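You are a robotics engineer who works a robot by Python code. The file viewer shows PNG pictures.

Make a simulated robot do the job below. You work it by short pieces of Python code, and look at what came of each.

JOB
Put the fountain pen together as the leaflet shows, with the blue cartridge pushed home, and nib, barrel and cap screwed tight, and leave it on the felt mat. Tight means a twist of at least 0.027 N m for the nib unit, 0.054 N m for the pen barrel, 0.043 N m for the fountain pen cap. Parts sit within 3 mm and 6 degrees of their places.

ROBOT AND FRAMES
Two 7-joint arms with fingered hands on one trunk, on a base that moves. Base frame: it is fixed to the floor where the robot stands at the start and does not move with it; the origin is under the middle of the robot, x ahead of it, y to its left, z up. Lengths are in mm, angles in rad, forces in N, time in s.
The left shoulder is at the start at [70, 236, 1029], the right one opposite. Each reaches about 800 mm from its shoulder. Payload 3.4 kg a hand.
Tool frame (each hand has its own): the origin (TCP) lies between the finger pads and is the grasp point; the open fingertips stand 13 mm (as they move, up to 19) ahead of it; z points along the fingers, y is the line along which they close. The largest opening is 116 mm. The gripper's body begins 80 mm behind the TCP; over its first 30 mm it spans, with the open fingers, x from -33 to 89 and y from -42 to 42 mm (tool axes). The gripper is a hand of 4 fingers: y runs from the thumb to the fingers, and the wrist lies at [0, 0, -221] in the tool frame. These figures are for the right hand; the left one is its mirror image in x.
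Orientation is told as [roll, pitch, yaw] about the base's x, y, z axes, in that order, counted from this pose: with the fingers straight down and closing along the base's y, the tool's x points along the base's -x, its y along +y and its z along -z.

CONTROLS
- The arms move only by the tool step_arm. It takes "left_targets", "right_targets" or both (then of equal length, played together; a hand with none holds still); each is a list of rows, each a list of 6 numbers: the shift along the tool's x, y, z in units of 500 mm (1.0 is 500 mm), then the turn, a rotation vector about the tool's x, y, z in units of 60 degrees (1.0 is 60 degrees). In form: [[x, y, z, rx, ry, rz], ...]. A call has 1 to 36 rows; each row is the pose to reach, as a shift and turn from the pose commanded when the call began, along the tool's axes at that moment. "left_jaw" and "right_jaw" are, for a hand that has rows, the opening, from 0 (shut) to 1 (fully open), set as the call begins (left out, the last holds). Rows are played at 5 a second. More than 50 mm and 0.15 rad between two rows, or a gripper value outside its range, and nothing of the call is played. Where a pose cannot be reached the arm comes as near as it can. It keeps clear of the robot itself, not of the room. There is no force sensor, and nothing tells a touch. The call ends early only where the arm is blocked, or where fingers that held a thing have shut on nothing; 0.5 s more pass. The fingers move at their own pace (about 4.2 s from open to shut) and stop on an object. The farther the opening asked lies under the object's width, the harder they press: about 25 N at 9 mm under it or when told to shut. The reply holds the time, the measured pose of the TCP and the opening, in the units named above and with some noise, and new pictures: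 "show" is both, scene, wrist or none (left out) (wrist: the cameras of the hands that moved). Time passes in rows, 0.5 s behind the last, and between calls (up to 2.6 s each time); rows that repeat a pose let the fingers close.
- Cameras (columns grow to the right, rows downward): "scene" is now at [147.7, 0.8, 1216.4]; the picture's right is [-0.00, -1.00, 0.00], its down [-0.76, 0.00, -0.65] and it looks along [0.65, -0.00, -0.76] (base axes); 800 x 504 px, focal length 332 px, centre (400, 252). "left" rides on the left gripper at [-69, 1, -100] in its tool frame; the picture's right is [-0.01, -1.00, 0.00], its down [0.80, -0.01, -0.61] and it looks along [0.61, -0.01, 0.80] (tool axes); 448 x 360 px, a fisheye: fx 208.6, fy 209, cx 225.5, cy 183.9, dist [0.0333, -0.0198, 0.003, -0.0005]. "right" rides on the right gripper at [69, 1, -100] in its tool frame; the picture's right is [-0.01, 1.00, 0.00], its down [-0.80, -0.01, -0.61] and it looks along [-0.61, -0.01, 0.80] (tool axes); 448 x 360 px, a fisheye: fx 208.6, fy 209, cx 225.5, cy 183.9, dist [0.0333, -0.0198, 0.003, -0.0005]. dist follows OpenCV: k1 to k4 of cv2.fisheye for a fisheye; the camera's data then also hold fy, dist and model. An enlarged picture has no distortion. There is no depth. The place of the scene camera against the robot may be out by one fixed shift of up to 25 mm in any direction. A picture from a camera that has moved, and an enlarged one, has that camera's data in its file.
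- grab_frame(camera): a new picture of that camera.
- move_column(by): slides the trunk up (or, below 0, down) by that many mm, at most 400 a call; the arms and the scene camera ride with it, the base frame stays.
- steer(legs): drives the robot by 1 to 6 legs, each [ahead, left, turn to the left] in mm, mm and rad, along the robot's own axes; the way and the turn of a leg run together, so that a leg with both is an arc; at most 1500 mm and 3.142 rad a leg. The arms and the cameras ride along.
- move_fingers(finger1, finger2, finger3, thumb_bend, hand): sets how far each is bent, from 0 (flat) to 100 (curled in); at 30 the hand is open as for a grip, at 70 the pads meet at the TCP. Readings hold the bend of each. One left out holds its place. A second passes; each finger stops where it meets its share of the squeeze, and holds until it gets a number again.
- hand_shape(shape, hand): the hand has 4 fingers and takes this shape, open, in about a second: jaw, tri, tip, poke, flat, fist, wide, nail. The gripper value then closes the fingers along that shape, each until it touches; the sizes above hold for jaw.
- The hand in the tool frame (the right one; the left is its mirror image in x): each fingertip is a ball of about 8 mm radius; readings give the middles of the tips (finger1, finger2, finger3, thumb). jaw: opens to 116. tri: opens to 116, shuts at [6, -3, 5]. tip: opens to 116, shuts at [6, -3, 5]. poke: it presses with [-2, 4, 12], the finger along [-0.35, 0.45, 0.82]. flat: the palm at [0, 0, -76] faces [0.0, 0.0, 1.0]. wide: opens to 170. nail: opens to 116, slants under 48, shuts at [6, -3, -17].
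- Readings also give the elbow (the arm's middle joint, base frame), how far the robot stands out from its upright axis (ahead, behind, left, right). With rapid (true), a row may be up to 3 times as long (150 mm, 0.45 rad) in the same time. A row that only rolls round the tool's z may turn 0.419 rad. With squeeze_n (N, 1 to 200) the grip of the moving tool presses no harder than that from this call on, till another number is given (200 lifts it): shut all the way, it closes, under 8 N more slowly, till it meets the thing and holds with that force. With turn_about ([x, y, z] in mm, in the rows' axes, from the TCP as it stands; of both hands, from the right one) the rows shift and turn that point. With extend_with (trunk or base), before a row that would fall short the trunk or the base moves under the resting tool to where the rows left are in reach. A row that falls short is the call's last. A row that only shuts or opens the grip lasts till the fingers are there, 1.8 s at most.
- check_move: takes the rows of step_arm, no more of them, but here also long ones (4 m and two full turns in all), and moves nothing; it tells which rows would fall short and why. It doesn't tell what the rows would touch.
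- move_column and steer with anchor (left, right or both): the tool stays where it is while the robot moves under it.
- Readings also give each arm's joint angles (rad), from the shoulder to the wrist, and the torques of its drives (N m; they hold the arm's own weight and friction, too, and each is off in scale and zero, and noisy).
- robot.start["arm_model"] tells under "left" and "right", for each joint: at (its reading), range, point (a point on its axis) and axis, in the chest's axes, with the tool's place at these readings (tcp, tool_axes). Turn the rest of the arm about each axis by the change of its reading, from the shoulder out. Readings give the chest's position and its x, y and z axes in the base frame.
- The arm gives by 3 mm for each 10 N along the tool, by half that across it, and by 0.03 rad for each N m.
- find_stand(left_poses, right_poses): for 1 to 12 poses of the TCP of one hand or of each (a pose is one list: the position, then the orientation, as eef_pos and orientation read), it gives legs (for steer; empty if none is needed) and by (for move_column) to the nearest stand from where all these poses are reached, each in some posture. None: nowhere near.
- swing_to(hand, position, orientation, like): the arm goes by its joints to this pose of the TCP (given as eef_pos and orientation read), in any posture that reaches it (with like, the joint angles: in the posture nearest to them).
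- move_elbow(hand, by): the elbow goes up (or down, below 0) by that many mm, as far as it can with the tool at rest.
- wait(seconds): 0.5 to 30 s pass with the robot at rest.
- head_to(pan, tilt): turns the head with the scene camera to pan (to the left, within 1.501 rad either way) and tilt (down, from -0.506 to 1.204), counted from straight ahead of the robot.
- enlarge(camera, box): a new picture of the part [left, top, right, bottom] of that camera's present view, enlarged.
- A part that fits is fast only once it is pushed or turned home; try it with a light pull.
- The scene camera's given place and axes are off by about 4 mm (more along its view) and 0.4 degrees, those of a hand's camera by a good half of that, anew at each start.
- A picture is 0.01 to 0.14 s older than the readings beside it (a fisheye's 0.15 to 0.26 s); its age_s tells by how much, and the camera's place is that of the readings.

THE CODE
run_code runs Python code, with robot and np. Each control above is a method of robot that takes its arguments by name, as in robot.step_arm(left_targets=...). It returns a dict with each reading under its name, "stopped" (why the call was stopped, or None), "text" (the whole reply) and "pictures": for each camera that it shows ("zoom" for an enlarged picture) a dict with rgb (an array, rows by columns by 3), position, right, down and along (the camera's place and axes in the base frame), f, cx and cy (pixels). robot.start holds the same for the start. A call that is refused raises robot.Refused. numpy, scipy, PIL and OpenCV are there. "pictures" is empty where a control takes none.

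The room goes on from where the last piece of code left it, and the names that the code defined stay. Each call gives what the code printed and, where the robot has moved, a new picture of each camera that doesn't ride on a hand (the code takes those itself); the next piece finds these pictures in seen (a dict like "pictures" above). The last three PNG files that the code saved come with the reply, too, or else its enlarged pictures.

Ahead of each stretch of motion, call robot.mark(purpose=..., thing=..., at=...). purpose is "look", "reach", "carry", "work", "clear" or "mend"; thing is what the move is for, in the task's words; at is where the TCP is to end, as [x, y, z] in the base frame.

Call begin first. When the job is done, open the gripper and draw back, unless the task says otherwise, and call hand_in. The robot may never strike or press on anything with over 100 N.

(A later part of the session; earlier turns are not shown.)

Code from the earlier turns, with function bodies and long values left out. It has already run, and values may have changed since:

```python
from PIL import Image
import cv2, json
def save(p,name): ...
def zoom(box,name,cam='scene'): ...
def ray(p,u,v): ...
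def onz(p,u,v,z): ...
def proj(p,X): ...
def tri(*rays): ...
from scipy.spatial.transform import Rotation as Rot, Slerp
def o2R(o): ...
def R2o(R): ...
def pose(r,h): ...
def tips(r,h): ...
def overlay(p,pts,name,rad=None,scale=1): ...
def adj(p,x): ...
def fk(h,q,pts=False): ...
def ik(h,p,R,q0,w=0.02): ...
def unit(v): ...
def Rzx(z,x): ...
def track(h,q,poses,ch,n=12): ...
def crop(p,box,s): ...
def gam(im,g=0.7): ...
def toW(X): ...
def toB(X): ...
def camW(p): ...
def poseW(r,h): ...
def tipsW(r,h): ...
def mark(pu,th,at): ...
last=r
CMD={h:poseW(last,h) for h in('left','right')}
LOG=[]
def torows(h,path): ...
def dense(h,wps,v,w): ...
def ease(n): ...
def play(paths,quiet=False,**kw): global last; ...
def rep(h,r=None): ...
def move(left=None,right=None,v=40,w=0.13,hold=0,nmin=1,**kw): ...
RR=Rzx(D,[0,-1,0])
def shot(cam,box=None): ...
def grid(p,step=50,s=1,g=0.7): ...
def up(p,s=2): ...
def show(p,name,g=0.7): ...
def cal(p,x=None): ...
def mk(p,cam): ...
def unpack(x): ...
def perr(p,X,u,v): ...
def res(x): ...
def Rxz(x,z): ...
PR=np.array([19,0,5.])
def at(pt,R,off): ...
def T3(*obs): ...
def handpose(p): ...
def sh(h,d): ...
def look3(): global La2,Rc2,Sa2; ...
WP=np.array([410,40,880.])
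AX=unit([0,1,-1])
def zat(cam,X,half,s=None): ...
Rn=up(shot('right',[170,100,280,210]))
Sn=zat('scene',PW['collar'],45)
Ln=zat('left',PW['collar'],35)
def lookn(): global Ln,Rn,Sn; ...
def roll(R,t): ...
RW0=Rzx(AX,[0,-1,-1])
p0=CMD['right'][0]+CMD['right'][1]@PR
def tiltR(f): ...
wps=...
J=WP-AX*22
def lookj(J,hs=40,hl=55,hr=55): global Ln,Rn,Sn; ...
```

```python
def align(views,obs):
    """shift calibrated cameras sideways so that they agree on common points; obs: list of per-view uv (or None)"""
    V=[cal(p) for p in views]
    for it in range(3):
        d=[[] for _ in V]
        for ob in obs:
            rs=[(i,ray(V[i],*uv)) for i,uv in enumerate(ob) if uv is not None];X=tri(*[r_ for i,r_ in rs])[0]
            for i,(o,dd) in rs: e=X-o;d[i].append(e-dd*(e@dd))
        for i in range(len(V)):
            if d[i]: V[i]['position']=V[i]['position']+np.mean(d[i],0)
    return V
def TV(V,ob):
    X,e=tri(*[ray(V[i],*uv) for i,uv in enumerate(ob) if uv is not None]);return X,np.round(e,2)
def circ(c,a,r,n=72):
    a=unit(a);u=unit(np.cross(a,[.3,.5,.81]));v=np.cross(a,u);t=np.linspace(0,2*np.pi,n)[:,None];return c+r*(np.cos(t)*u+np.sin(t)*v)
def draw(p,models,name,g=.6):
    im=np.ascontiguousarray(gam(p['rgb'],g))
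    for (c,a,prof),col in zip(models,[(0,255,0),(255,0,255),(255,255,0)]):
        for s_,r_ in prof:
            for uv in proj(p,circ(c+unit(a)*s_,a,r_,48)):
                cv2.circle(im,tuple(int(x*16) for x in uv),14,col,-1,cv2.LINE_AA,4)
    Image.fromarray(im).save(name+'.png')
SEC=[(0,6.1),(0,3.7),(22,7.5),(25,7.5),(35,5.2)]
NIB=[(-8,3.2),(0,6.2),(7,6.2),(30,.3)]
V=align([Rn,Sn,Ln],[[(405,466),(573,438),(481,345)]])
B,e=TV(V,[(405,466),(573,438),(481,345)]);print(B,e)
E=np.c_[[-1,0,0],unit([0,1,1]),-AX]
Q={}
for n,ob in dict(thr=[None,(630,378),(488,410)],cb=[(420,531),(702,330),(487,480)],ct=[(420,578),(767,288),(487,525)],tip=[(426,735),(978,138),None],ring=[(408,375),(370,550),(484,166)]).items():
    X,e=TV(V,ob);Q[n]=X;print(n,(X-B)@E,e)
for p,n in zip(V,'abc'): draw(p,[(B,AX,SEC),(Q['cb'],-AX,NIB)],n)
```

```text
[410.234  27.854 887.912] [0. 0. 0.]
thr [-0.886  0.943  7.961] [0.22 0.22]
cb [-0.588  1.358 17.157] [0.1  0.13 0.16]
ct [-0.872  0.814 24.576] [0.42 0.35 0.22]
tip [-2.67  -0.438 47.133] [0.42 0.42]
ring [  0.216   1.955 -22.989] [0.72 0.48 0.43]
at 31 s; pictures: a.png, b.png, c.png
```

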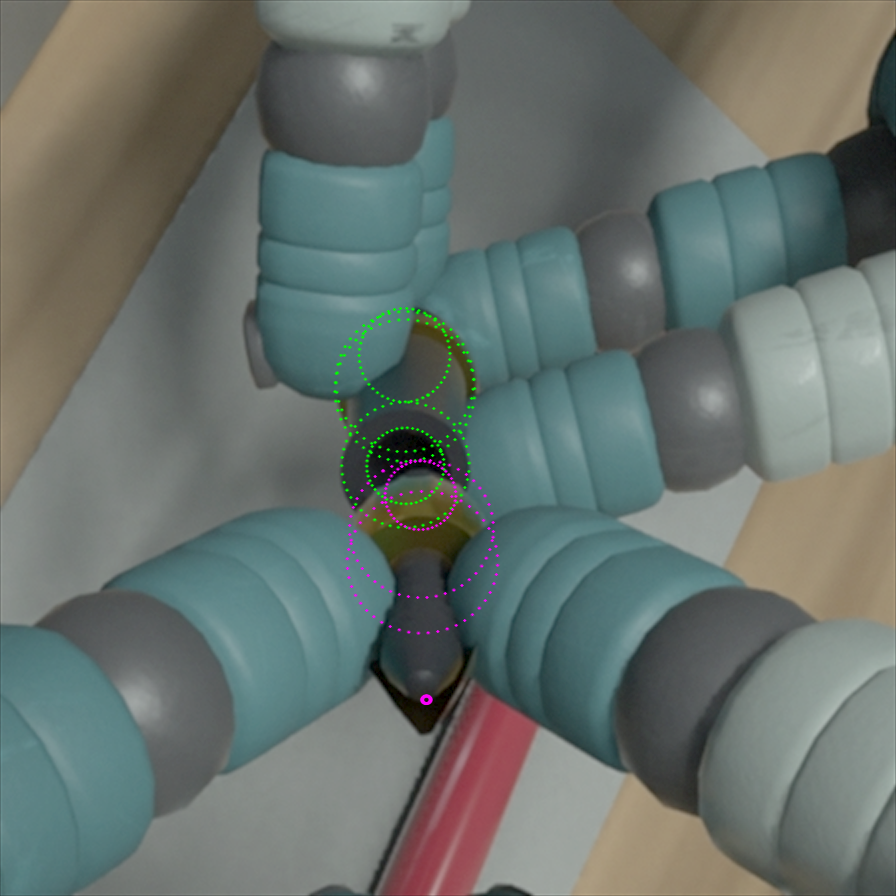

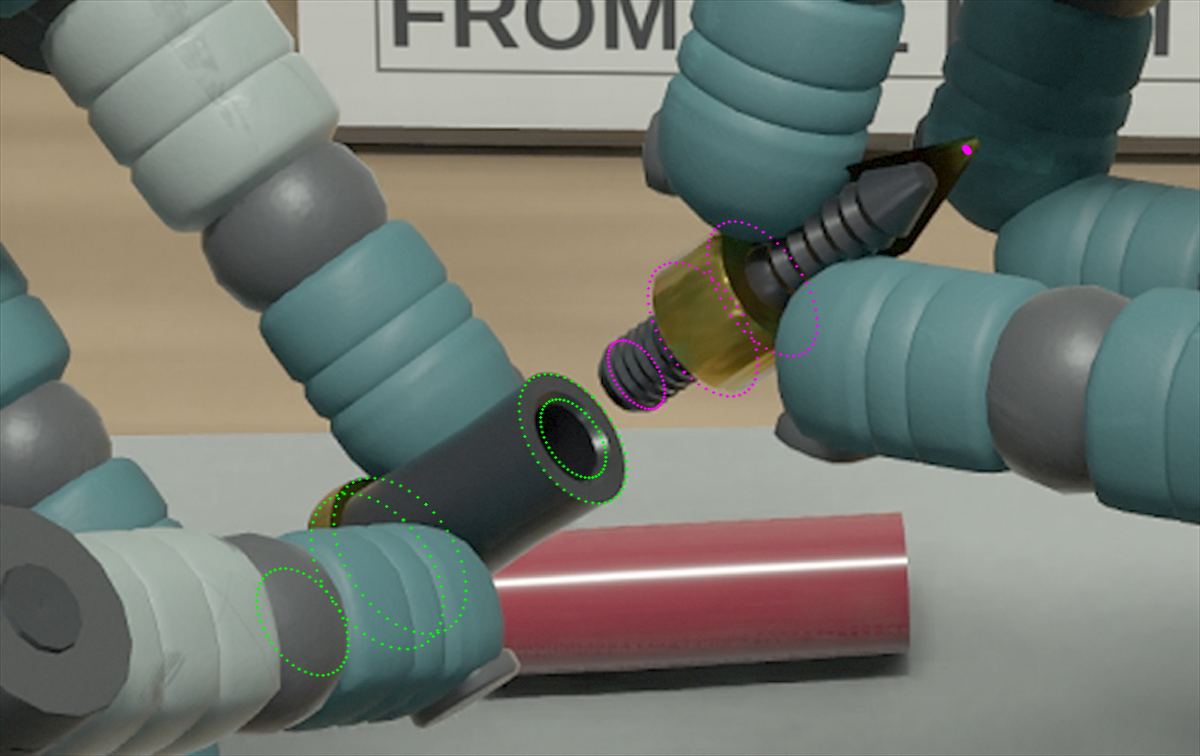

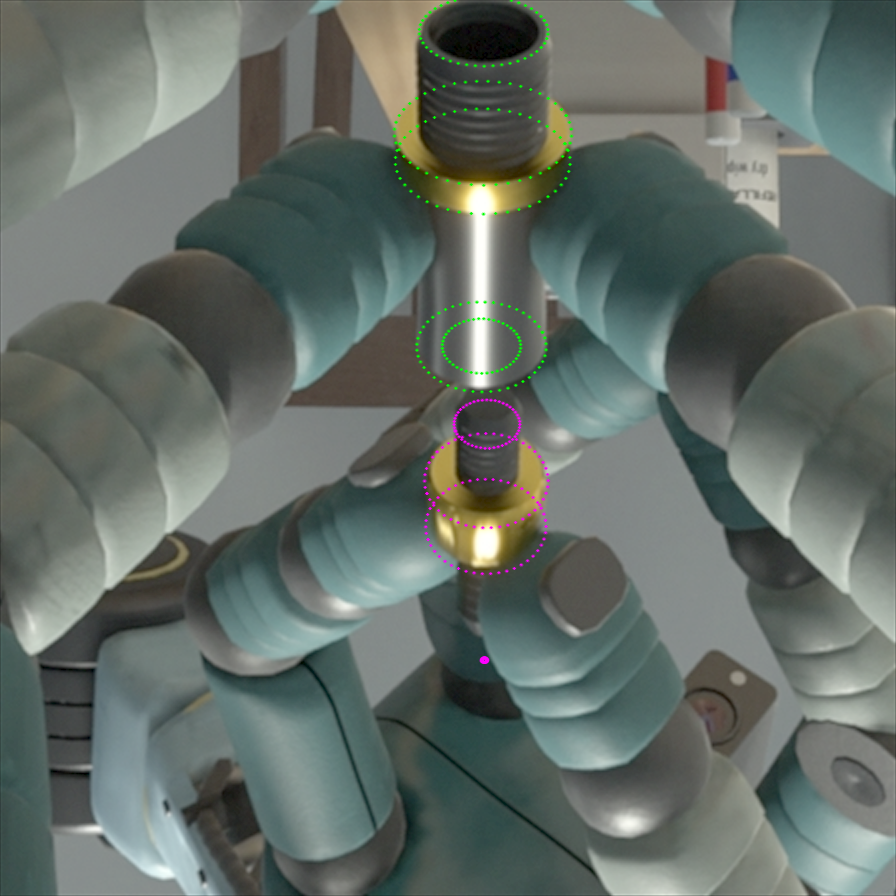

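```python
def intool(p,v,X):
    """p raw hand view, v aligned view, X point in aligned frame -> tool coordinates"""
    P,R=handpose(p);return (X-(v['position']-cal(p)['position'])-P)@R
print('nib in R',[intool(Rn,V[0],Q[k]) for k in('thr','cb','ct')],'bore in L',intool(Ln,V[2],B))
c0=E@[0.75,-1.0,0]
mark('work','nib unit',CMD['right'][0]+c0+AX*13)
move(right=[sh('right',c0+AX*4),sh('right',c0+AX*13)],v=3)
lookj(J)
```

```text
nib in R [array([17.447,  0.048, 29.565]), array([17.984,  0.08 , 20.37 ]), array([17.41 , -0.067, 12.95 ])] bore in L [34.095  0.409  6.402]
["right joints allow a turn about the tool's z of: [6.283, -0.175]"]
right p [419.6   1.8 895.8] err [-2.  -0.4 -0.2] [0.001 0.005 0.001] gap 5.5 bend [69.0, 71.0, 71.0, 67.0] 
  tips [[19.3, 10.1, 4.6], [-20.1, 6.4, 3.8], [-19.7, -5.6, 4.7], [18.9, -10.1, 3.9]] 
  q [1.375, 0.82, -1.276, 1.991, -1.286, 1.049, -2.765] tq [10.34, 0.22, 6.6, 0.63, 0.24, -0.39, 0.07] chest z 1029.8
at 33 s; pictures: scene, a.png, b.png, c.png
```

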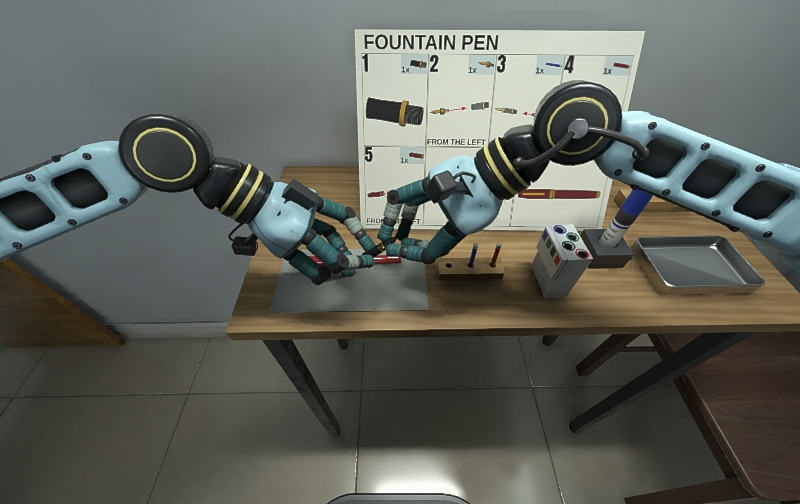

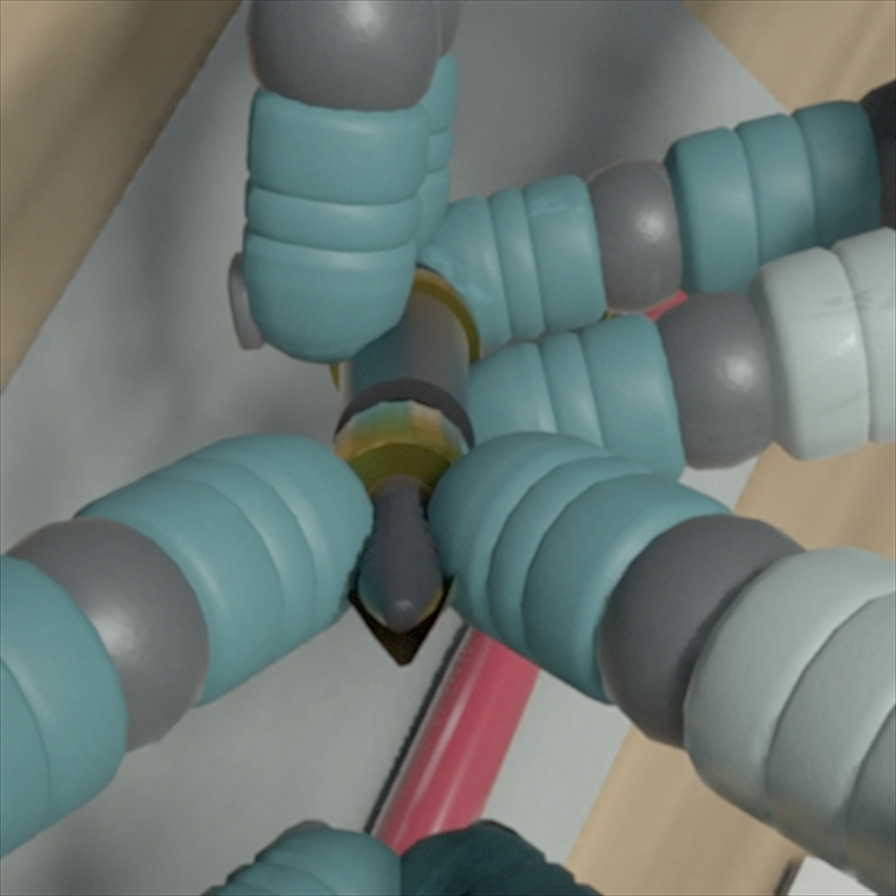

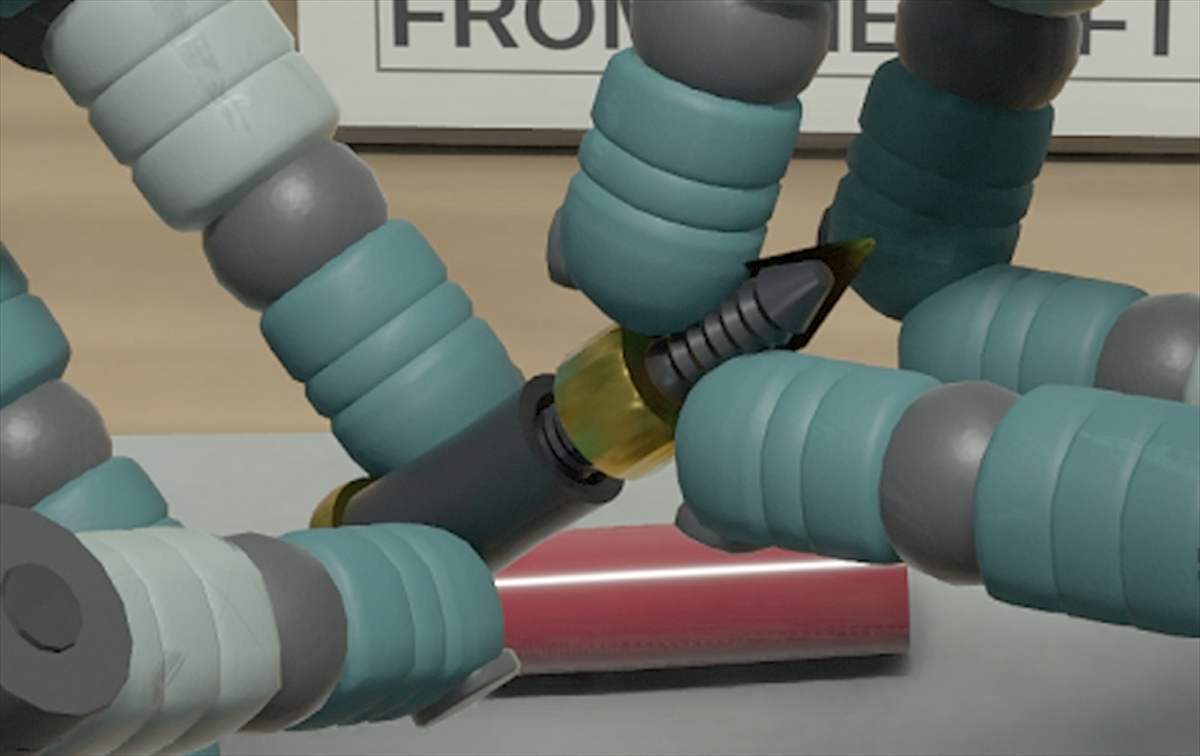

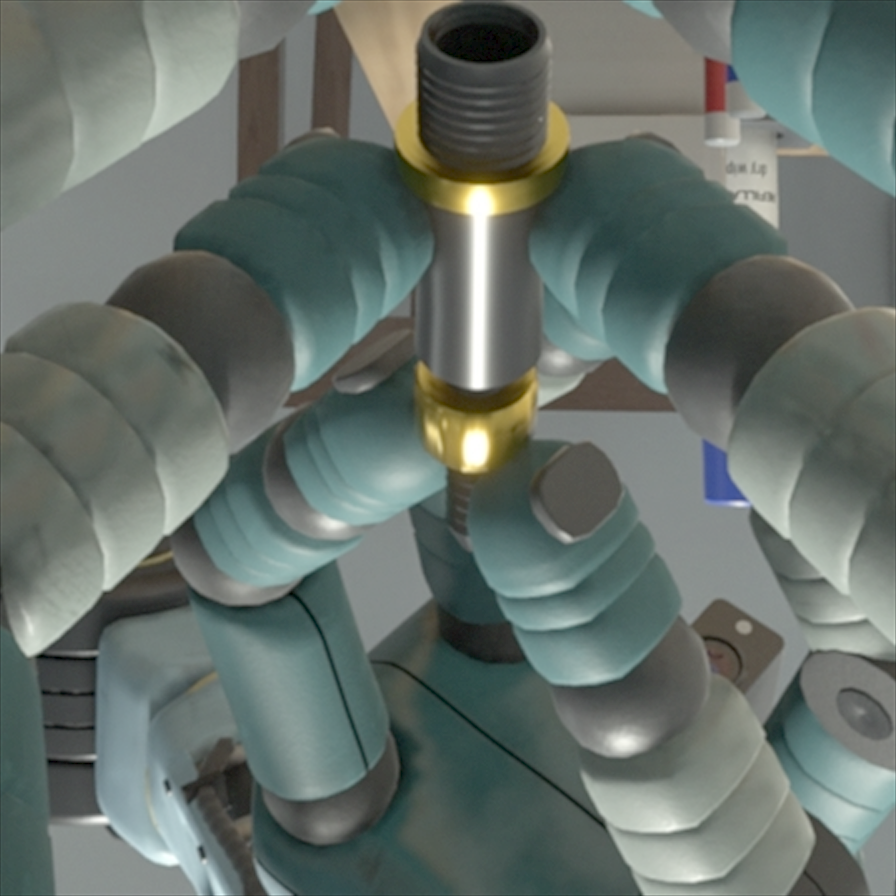

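```python
move(left=[sh('left',[0,0,0])],left_jaw=0.0,squeeze_n=18)
move(right=[sh('right',AX*3+E@[-0.3,0,0])],v=1.5)
lookj(J)
```

```text
["left joints allow a turn about the tool's z of: [0.698, -5.76]"]
left p [409.6  57.5 870.2] err [-0.4  0.5  0.1] [-0.002 -0.     0.003] gap 2.9 bend [71.0, 67.0, 68.0, 71.0] 
  tips [[-19.3, 6.9, 4.0], [18.7, 12.0, 5.1], [19.6, -10.9, 5.2], [-19.4, -6.3, 4.1]] 
  q [1.288, 1.016, -1.255, 2.079, 1.908, -1.038, -2.199] tq [9.69, 1.61, 5.97, 0.01, 0.23, 0.55, 0.04] chest z 1029.8
["right joints allow a turn about the tool's z of: [6.283, -0.175]"]
right p [421.5   4.1 894.4] err [-0.4 -0.3  0.6] [ 0.002  0.002 -0.   ] gap 5.6 bend [69.0, 71.0, 71.0, 67.0] 
  tips [[19.3, 9.8, 3.2], [-20.1, 6.4, 3.8], [-19.7, -5.6, 4.7], [18.9, -10.1, 3.9]] 
  q [1.374, 0.815, -1.278, 1.988, -1.292, 1.045, -2.765] tq [8.8, -0.2, 5.97, 0.93, 0.27, -0.54, 0.04] chest z 1029.8
at 34 s; pictures: scene, a.png, b.png, c.png
```

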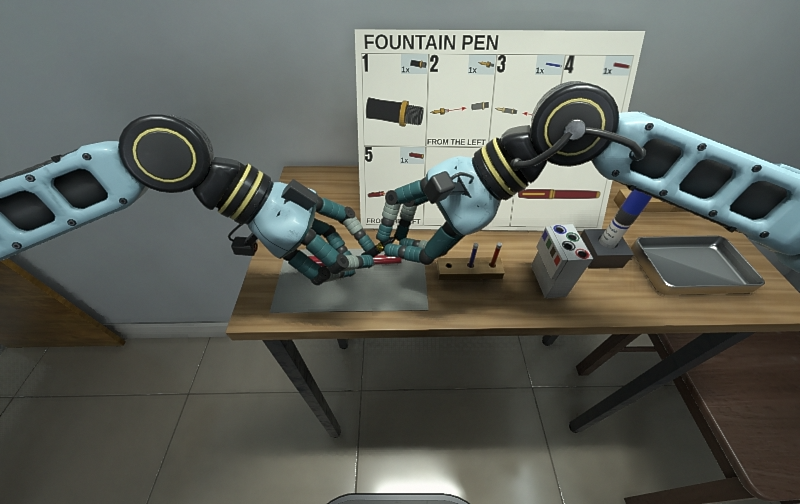

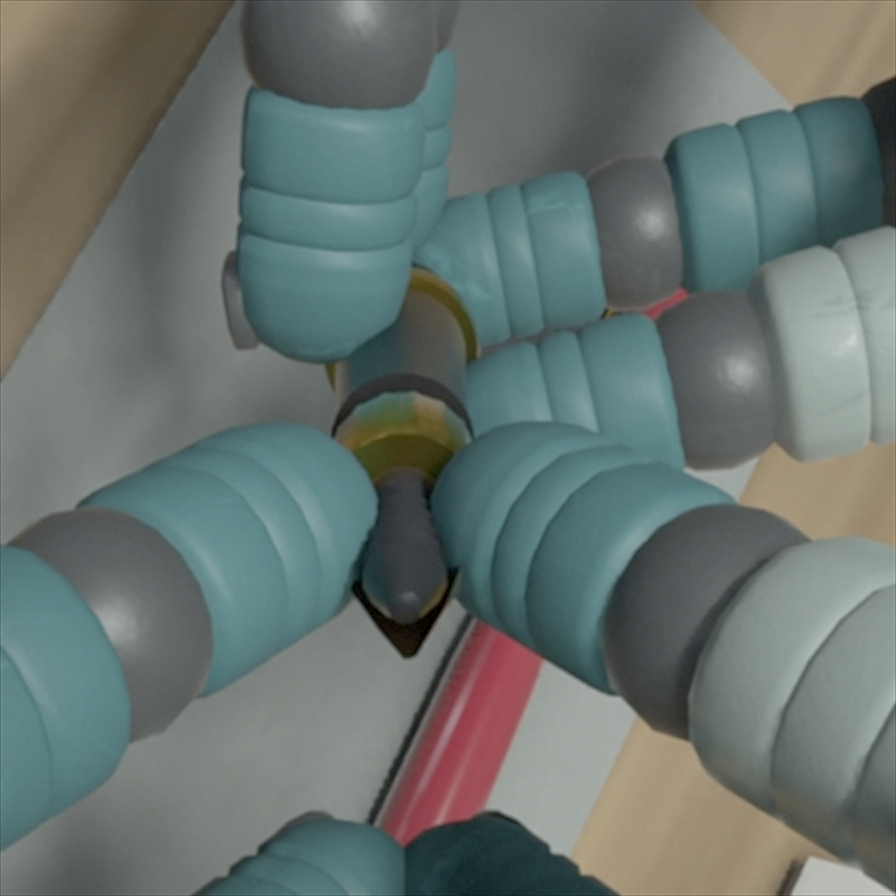

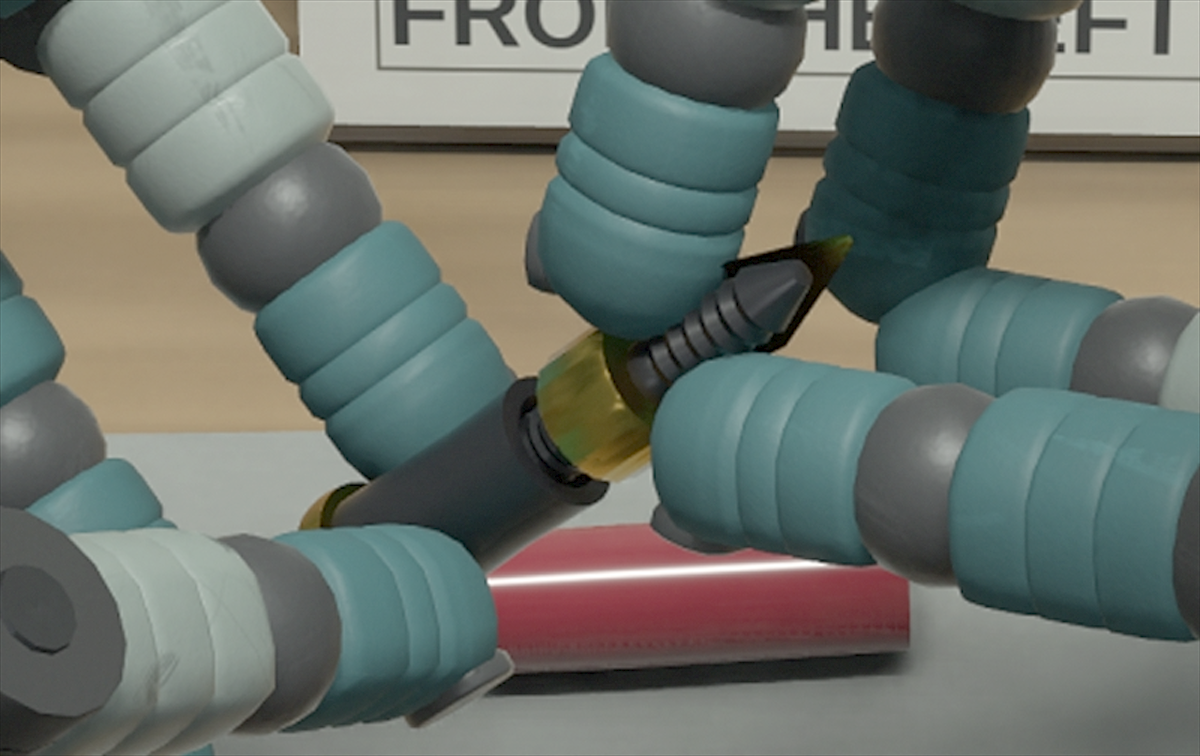

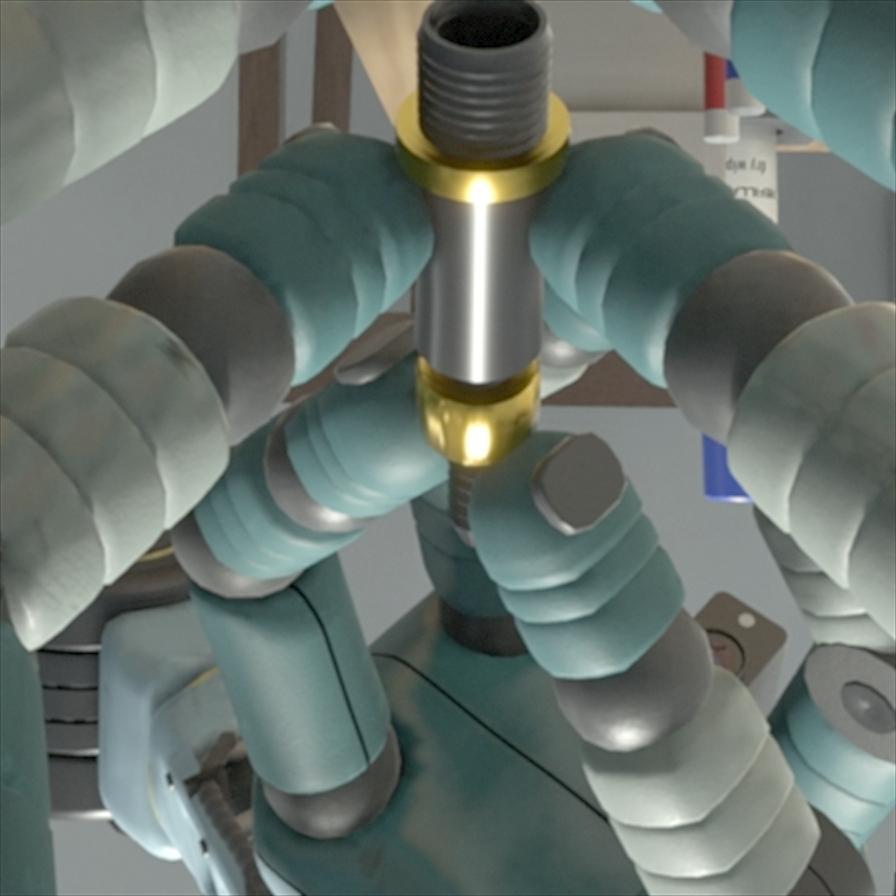

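```python
def screw(h,ang,off,feed=0.,step=0.25,**kw):
    global last
    p0,R0_=CMD[h];off=np.array(off,float);n=max(1,int(np.ceil(abs(ang)/step)));n=n+1 if n>=4 else n
    rows=[[0,0,float(feed*t/500),0,0,float(ang*t/(np.pi/3))] for t in ease(n)]
    r=robot.step_arm(**{h+'_targets':rows},turn_about=[float(x) for x in off],**kw);last=r;LOG.append(r)
    CMD[h]=at(p0+R0_@off+R0_[:,2]*feed,roll(R0_,ang),off)
    if r['stopped']: print('STOPPED',r['stopped'],r['text'])
    rep(h);return r
NOFF=[17.8,0,15]
mark('work','nib unit',at(CMD['right'][0]+CMD['right'][1]@NOFF,roll(CMD['right'][1],2.9),np.array(NOFF))[0])
try: screw('right',2.9,NOFF)
except robot.Refused as e: print(e)
lookj(J)
```

```text
row 2 steps farther than a row can; nothing moved
at 34 s; pictures: scene, a.png, b.png, c.png
```

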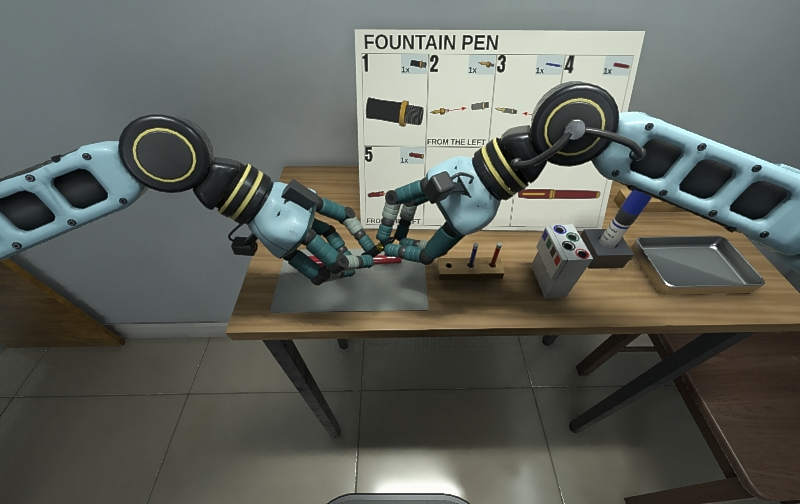

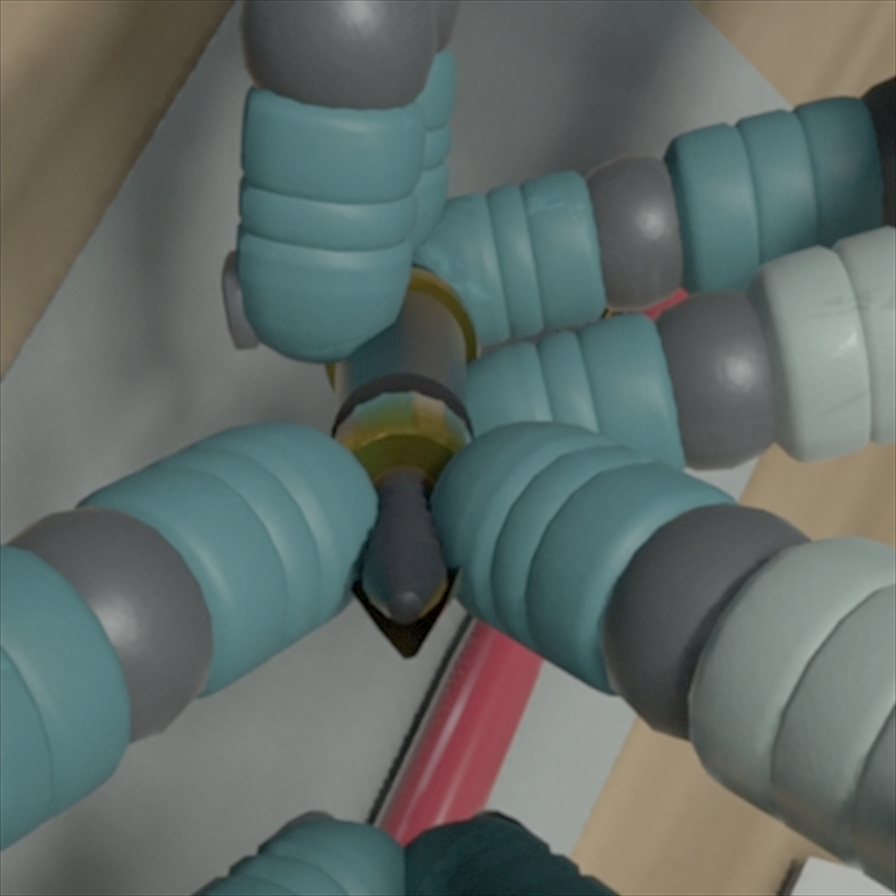

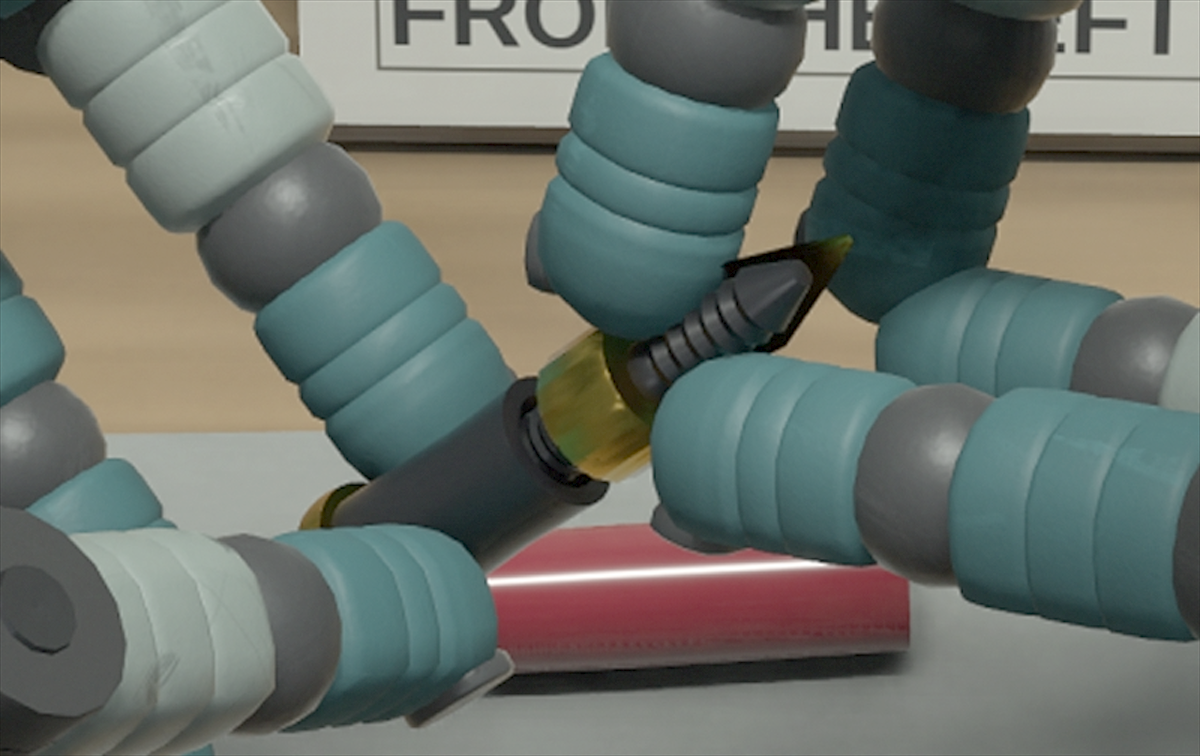

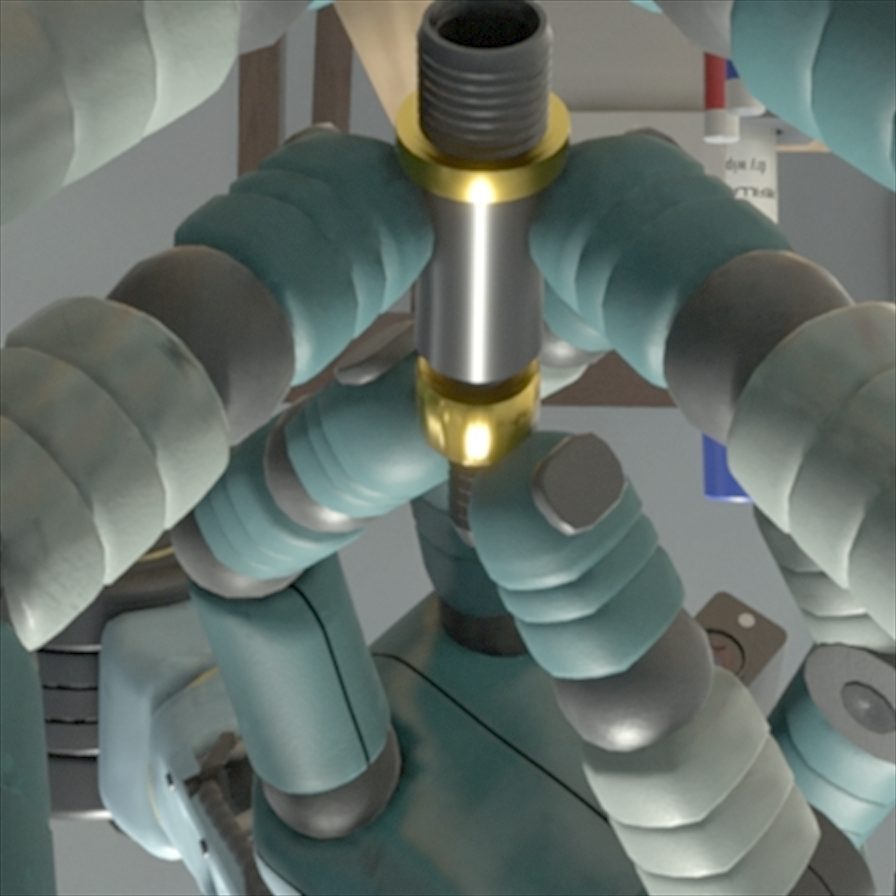

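```python
screw('right',2.9,NOFF,step=0.145)
def lookj(J,hs=32,hl=45,hr=45):
    global Rn,Sn,Ln
    Rn=zat('right',J,hr);Sn=up(zat('scene',J,hs),1.5);Ln=zat('left',J+AX*10,hl)
    show(Rn,'a',.6);show(Sn,'b',.6);show(Ln,'c',.6)
lookj(J)
```

```text
right p [394.8  20.7 910.2] err [-1.1 -0.5 -0.5] [0.002 0.    0.008] gap 5.6 bend [69.0, 71.0, 71.0, 67.0] 
  tips [[19.3, 9.8, 3.2], [-20.1, 6.4, 3.8], [-19.7, -5.6, 4.7], [18.0, -9.8, 4.0]] 
  q [1.632, 0.826, -1.51, 2.075, -1.197, 0.901, 0.208] tq [9.25, 0.55, 6.49, 0.36, 0.13, -0.53, 0.06] chest z 1030.3
at 39 s; pictures: scene, a.png, b.png, c.png
```

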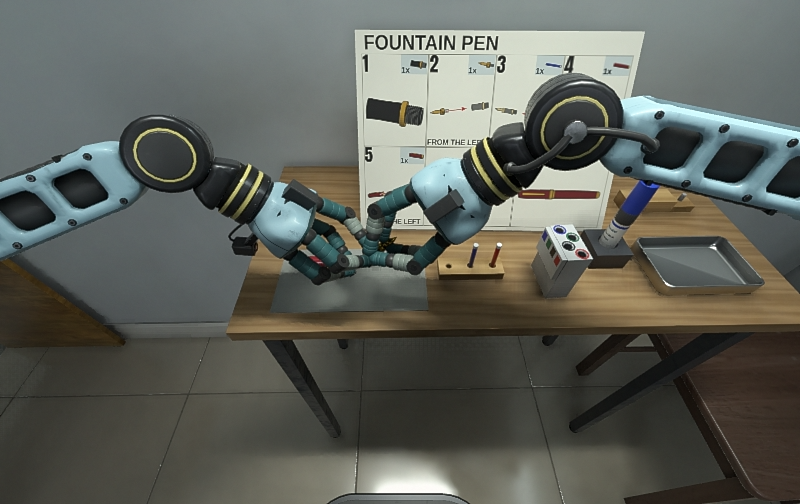

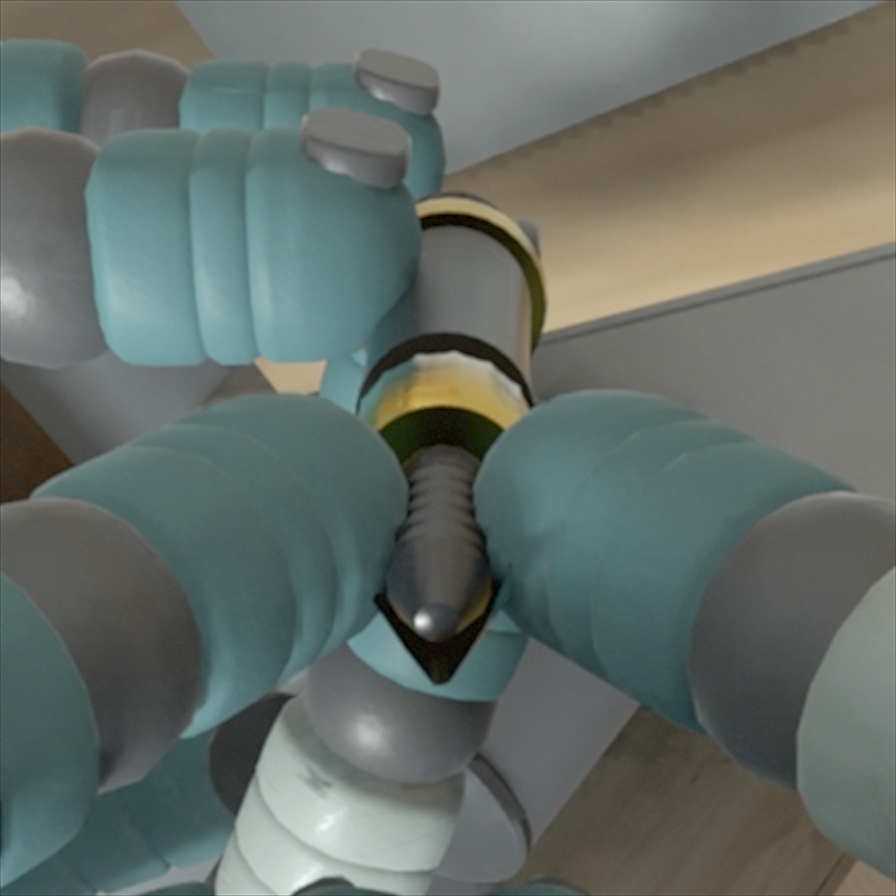

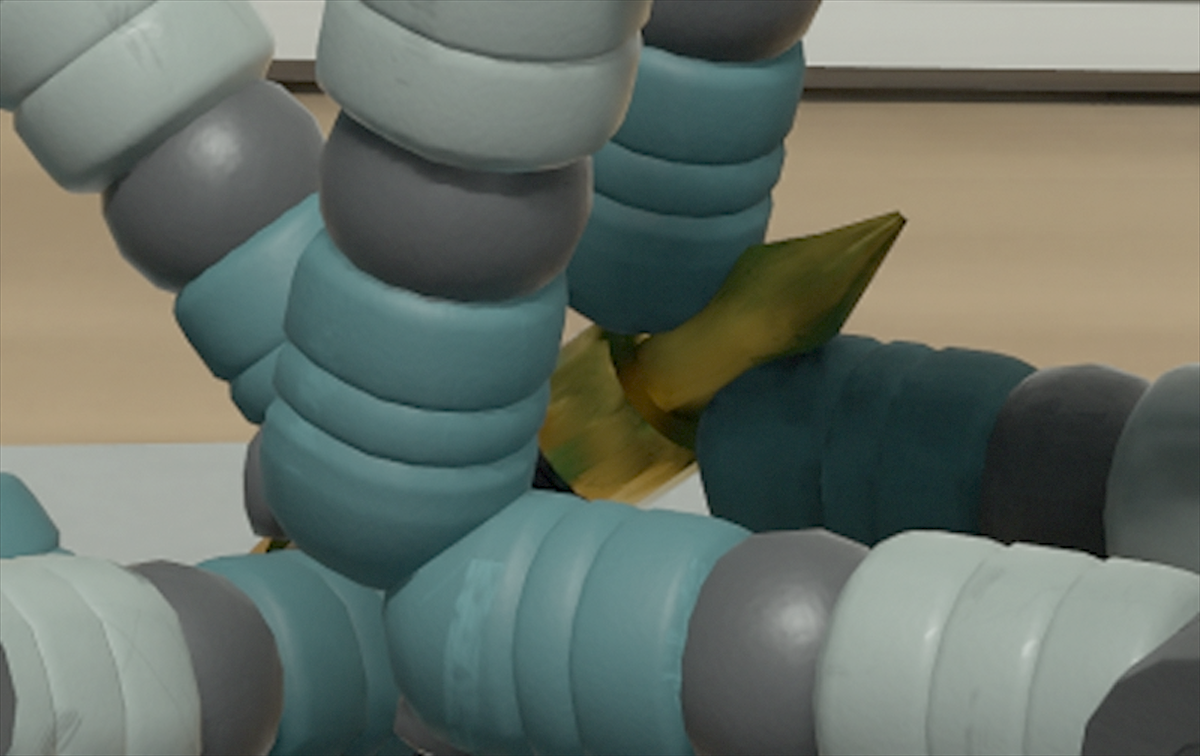

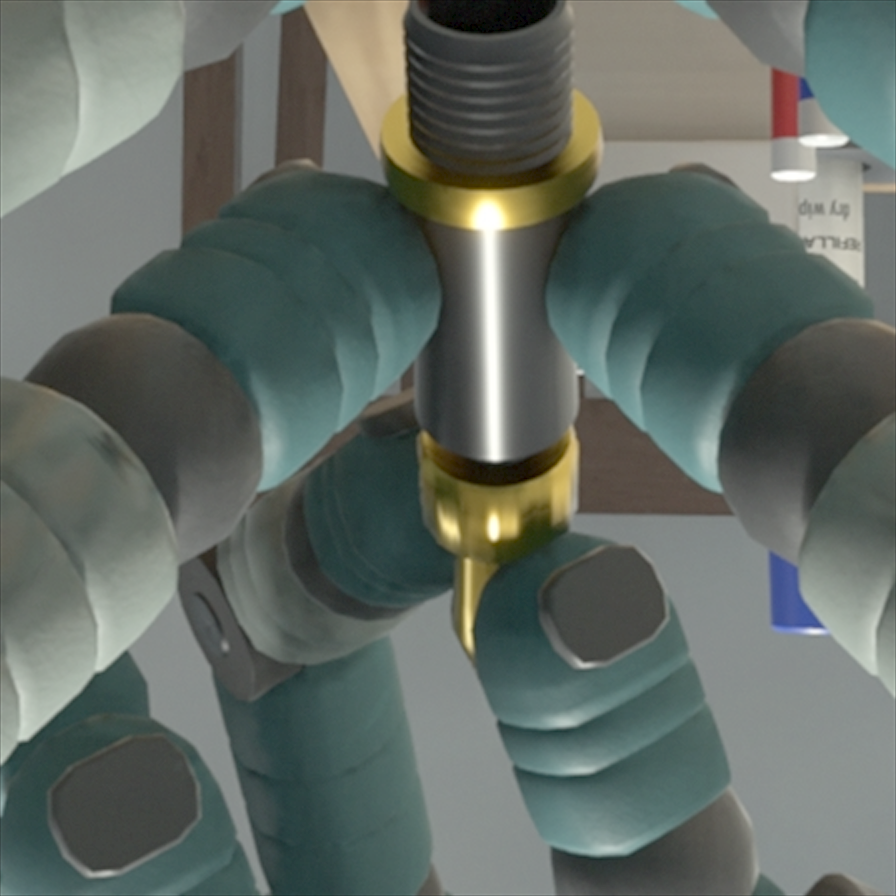

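```python
def screwW(h,ang,off,dW=(0,0,0),step=0.145,**kw):
    p0,R0_=CMD[h];off=np.array(off,float);n=max(1,int(np.ceil(abs(ang)/step)));n=n+1 if n>=4 else n
    c=p0+R0_@off
    return play({h:[at(c+np.array(dW)*t,roll(R0_,ang*t),off) for t in ease(n)]},**kw)
Lprev=Ln
screwW('right',2.65,NOFF,E@[0.3,0,0])
lookj(J)
```

```text
["right joints allow a turn about the tool's z of: [1.222, -5.76]"]
right p [425.6  11.8 902.6] err [-2.1 -0.5  0.8] [ 0.004 -0.001 -0.001] gap 5.6 bend [69.0, 71.0, 71.0, 67.0] 
  tips [[19.3, 9.8, 3.2], [-20.1, 6.4, 3.8], [-19.7, -5.6, 4.7], [18.0, -9.8, 4.0]] 
  q [1.934, 0.775, -1.883, 1.958, -0.89, 0.744, 2.595] tq [10.27, -0.77, 6.62, -0.55, 0.37, -0.36, 0.06] chest z 1029.3
at 43 s; pictures: scene, a.png, b.png, c.png
```

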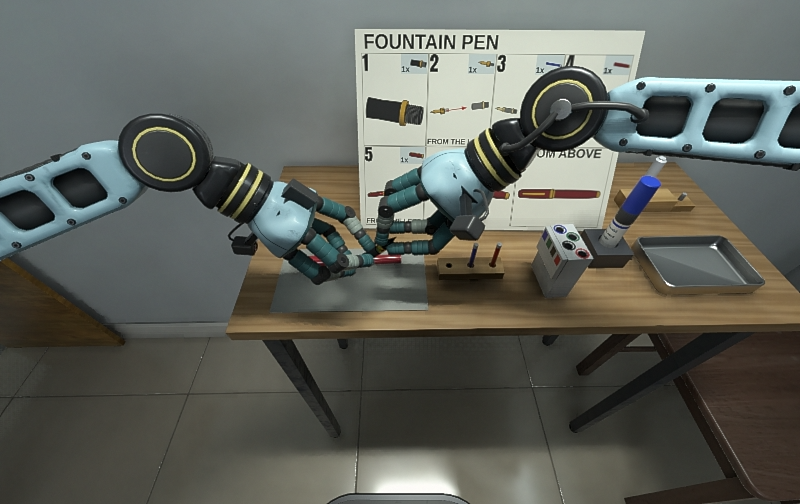

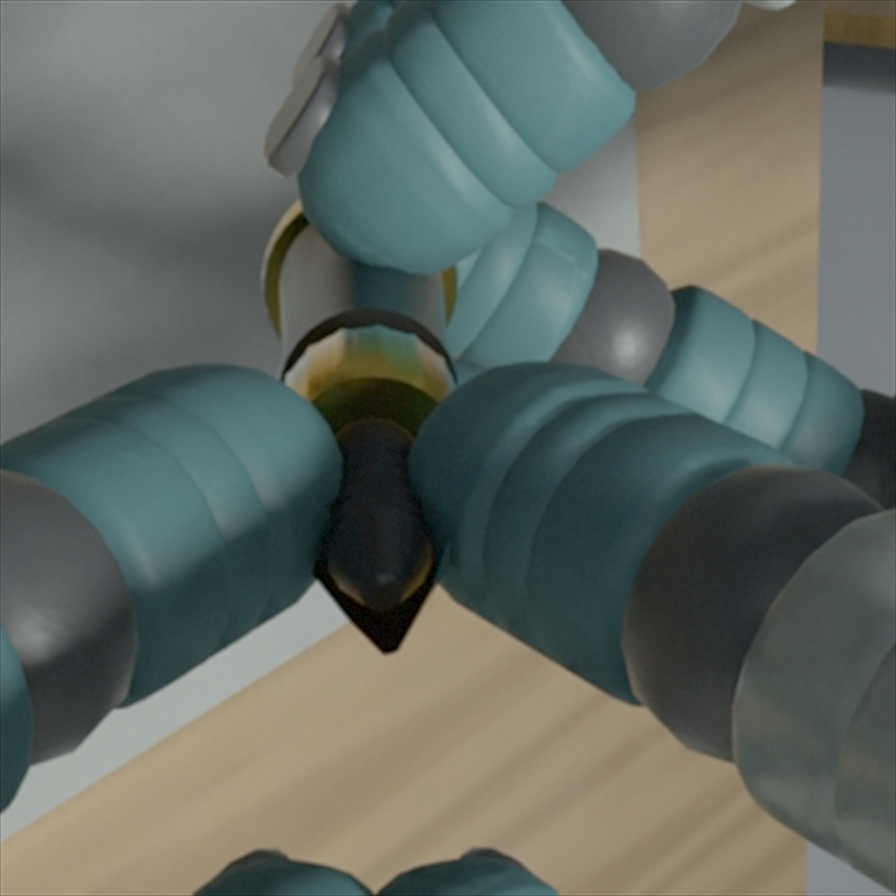

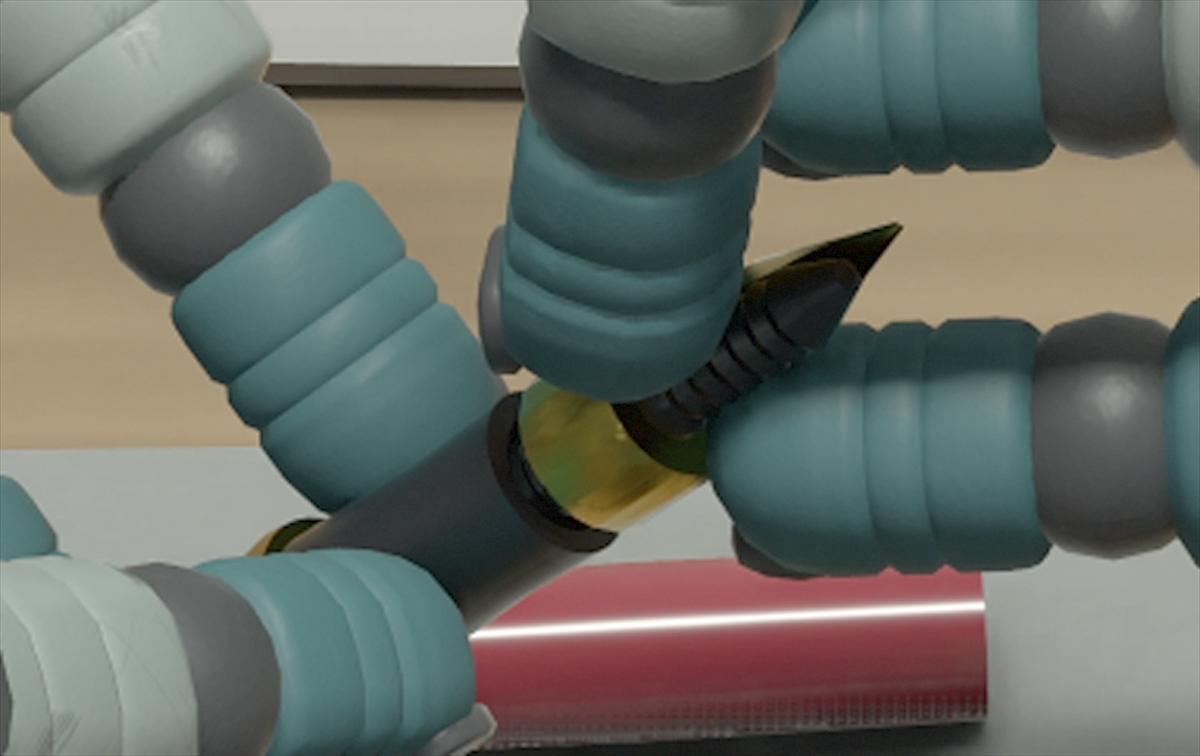

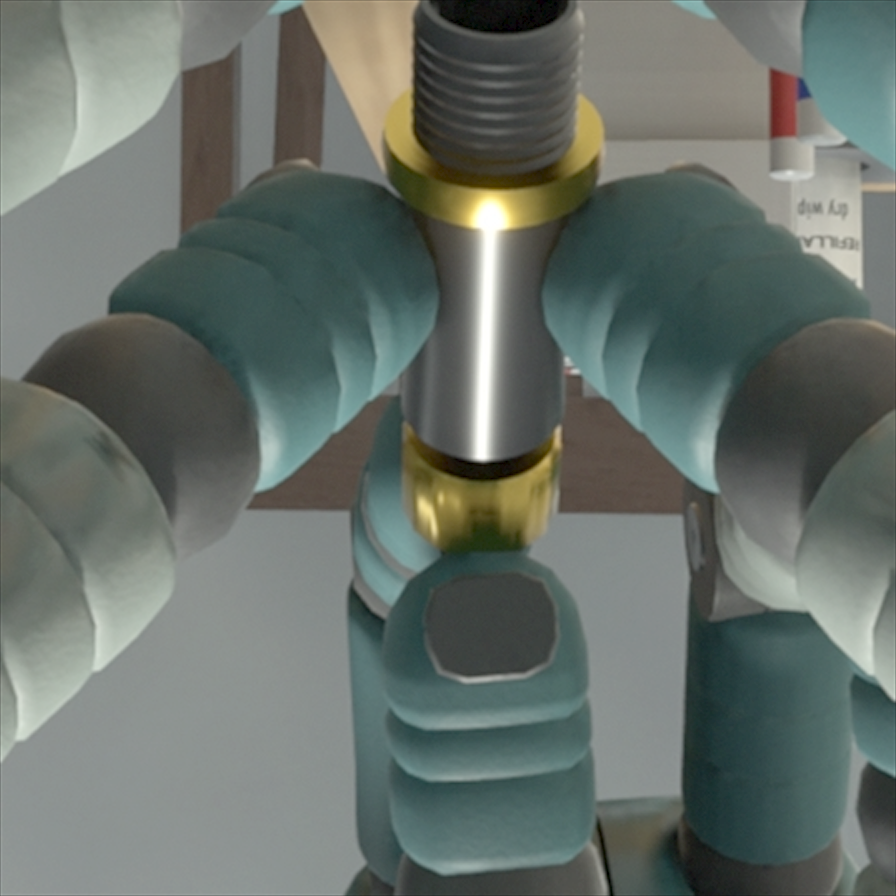

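```python
screwW('right',0.5,NOFF,E@[-0.7,0,0])
th=-3.85+2.9+2.65+.5
move(right=[sh('right',[0,0,0])],right_jaw=0.22,quiet=True)
NOFF=[18.5,0,5]
screwW('right',-3.9-th,NOFF,step=0.3,rapid=True);th=-3.9
lookj(J)
```

```text
["right joints allow a turn about the tool's z of: [0.698, -6.283]"]
right p [425.1   7.3 895.4] err [-0.   0.8 -0.6] [ 0.003 -0.001  0.003] gap 5.6 bend [69.0, 71.0, 71.0, 67.0] 
  tips [[19.3, 9.8, 3.2], [-20.1, 6.4, 3.8], [-19.7, -5.6, 4.7], [18.0, -9.8, 4.0]] 
  q [2.051, 0.759, -2.035, 1.972, -0.759, 0.675, 2.986] tq [10.19, -0.68, 6.4, -1.0, 0.34, -0.4, 0.07] chest z 1029.5
["right joints allow a turn about the tool's z of: [0.698, -6.283]"]
["right joints allow a turn about the tool's z of: [6.283, -0.175]"]
right p [421.9   4.8 894.2] err [-1.   0.1  0. ] [-0.002  0.001  0.   ] gap 25.5 bend [61.0, 61.0, 61.0, 61.0] 
  tips [[18.8, 21.2, 4.9], [-19.0, 20.4, 5.1], [-19.7, -20.4, 5.5], [18.5, -20.6, 4.7]] 
  q [1.377, 0.812, -1.285, 1.984, -1.295, 1.045, -2.815] tq [9.43, 0.97, 6.81, 0.98, 0.3, -0.42, 0.03] chest z 1030.1
at 51 s; pictures: scene, a.png, b.png, c.png
```

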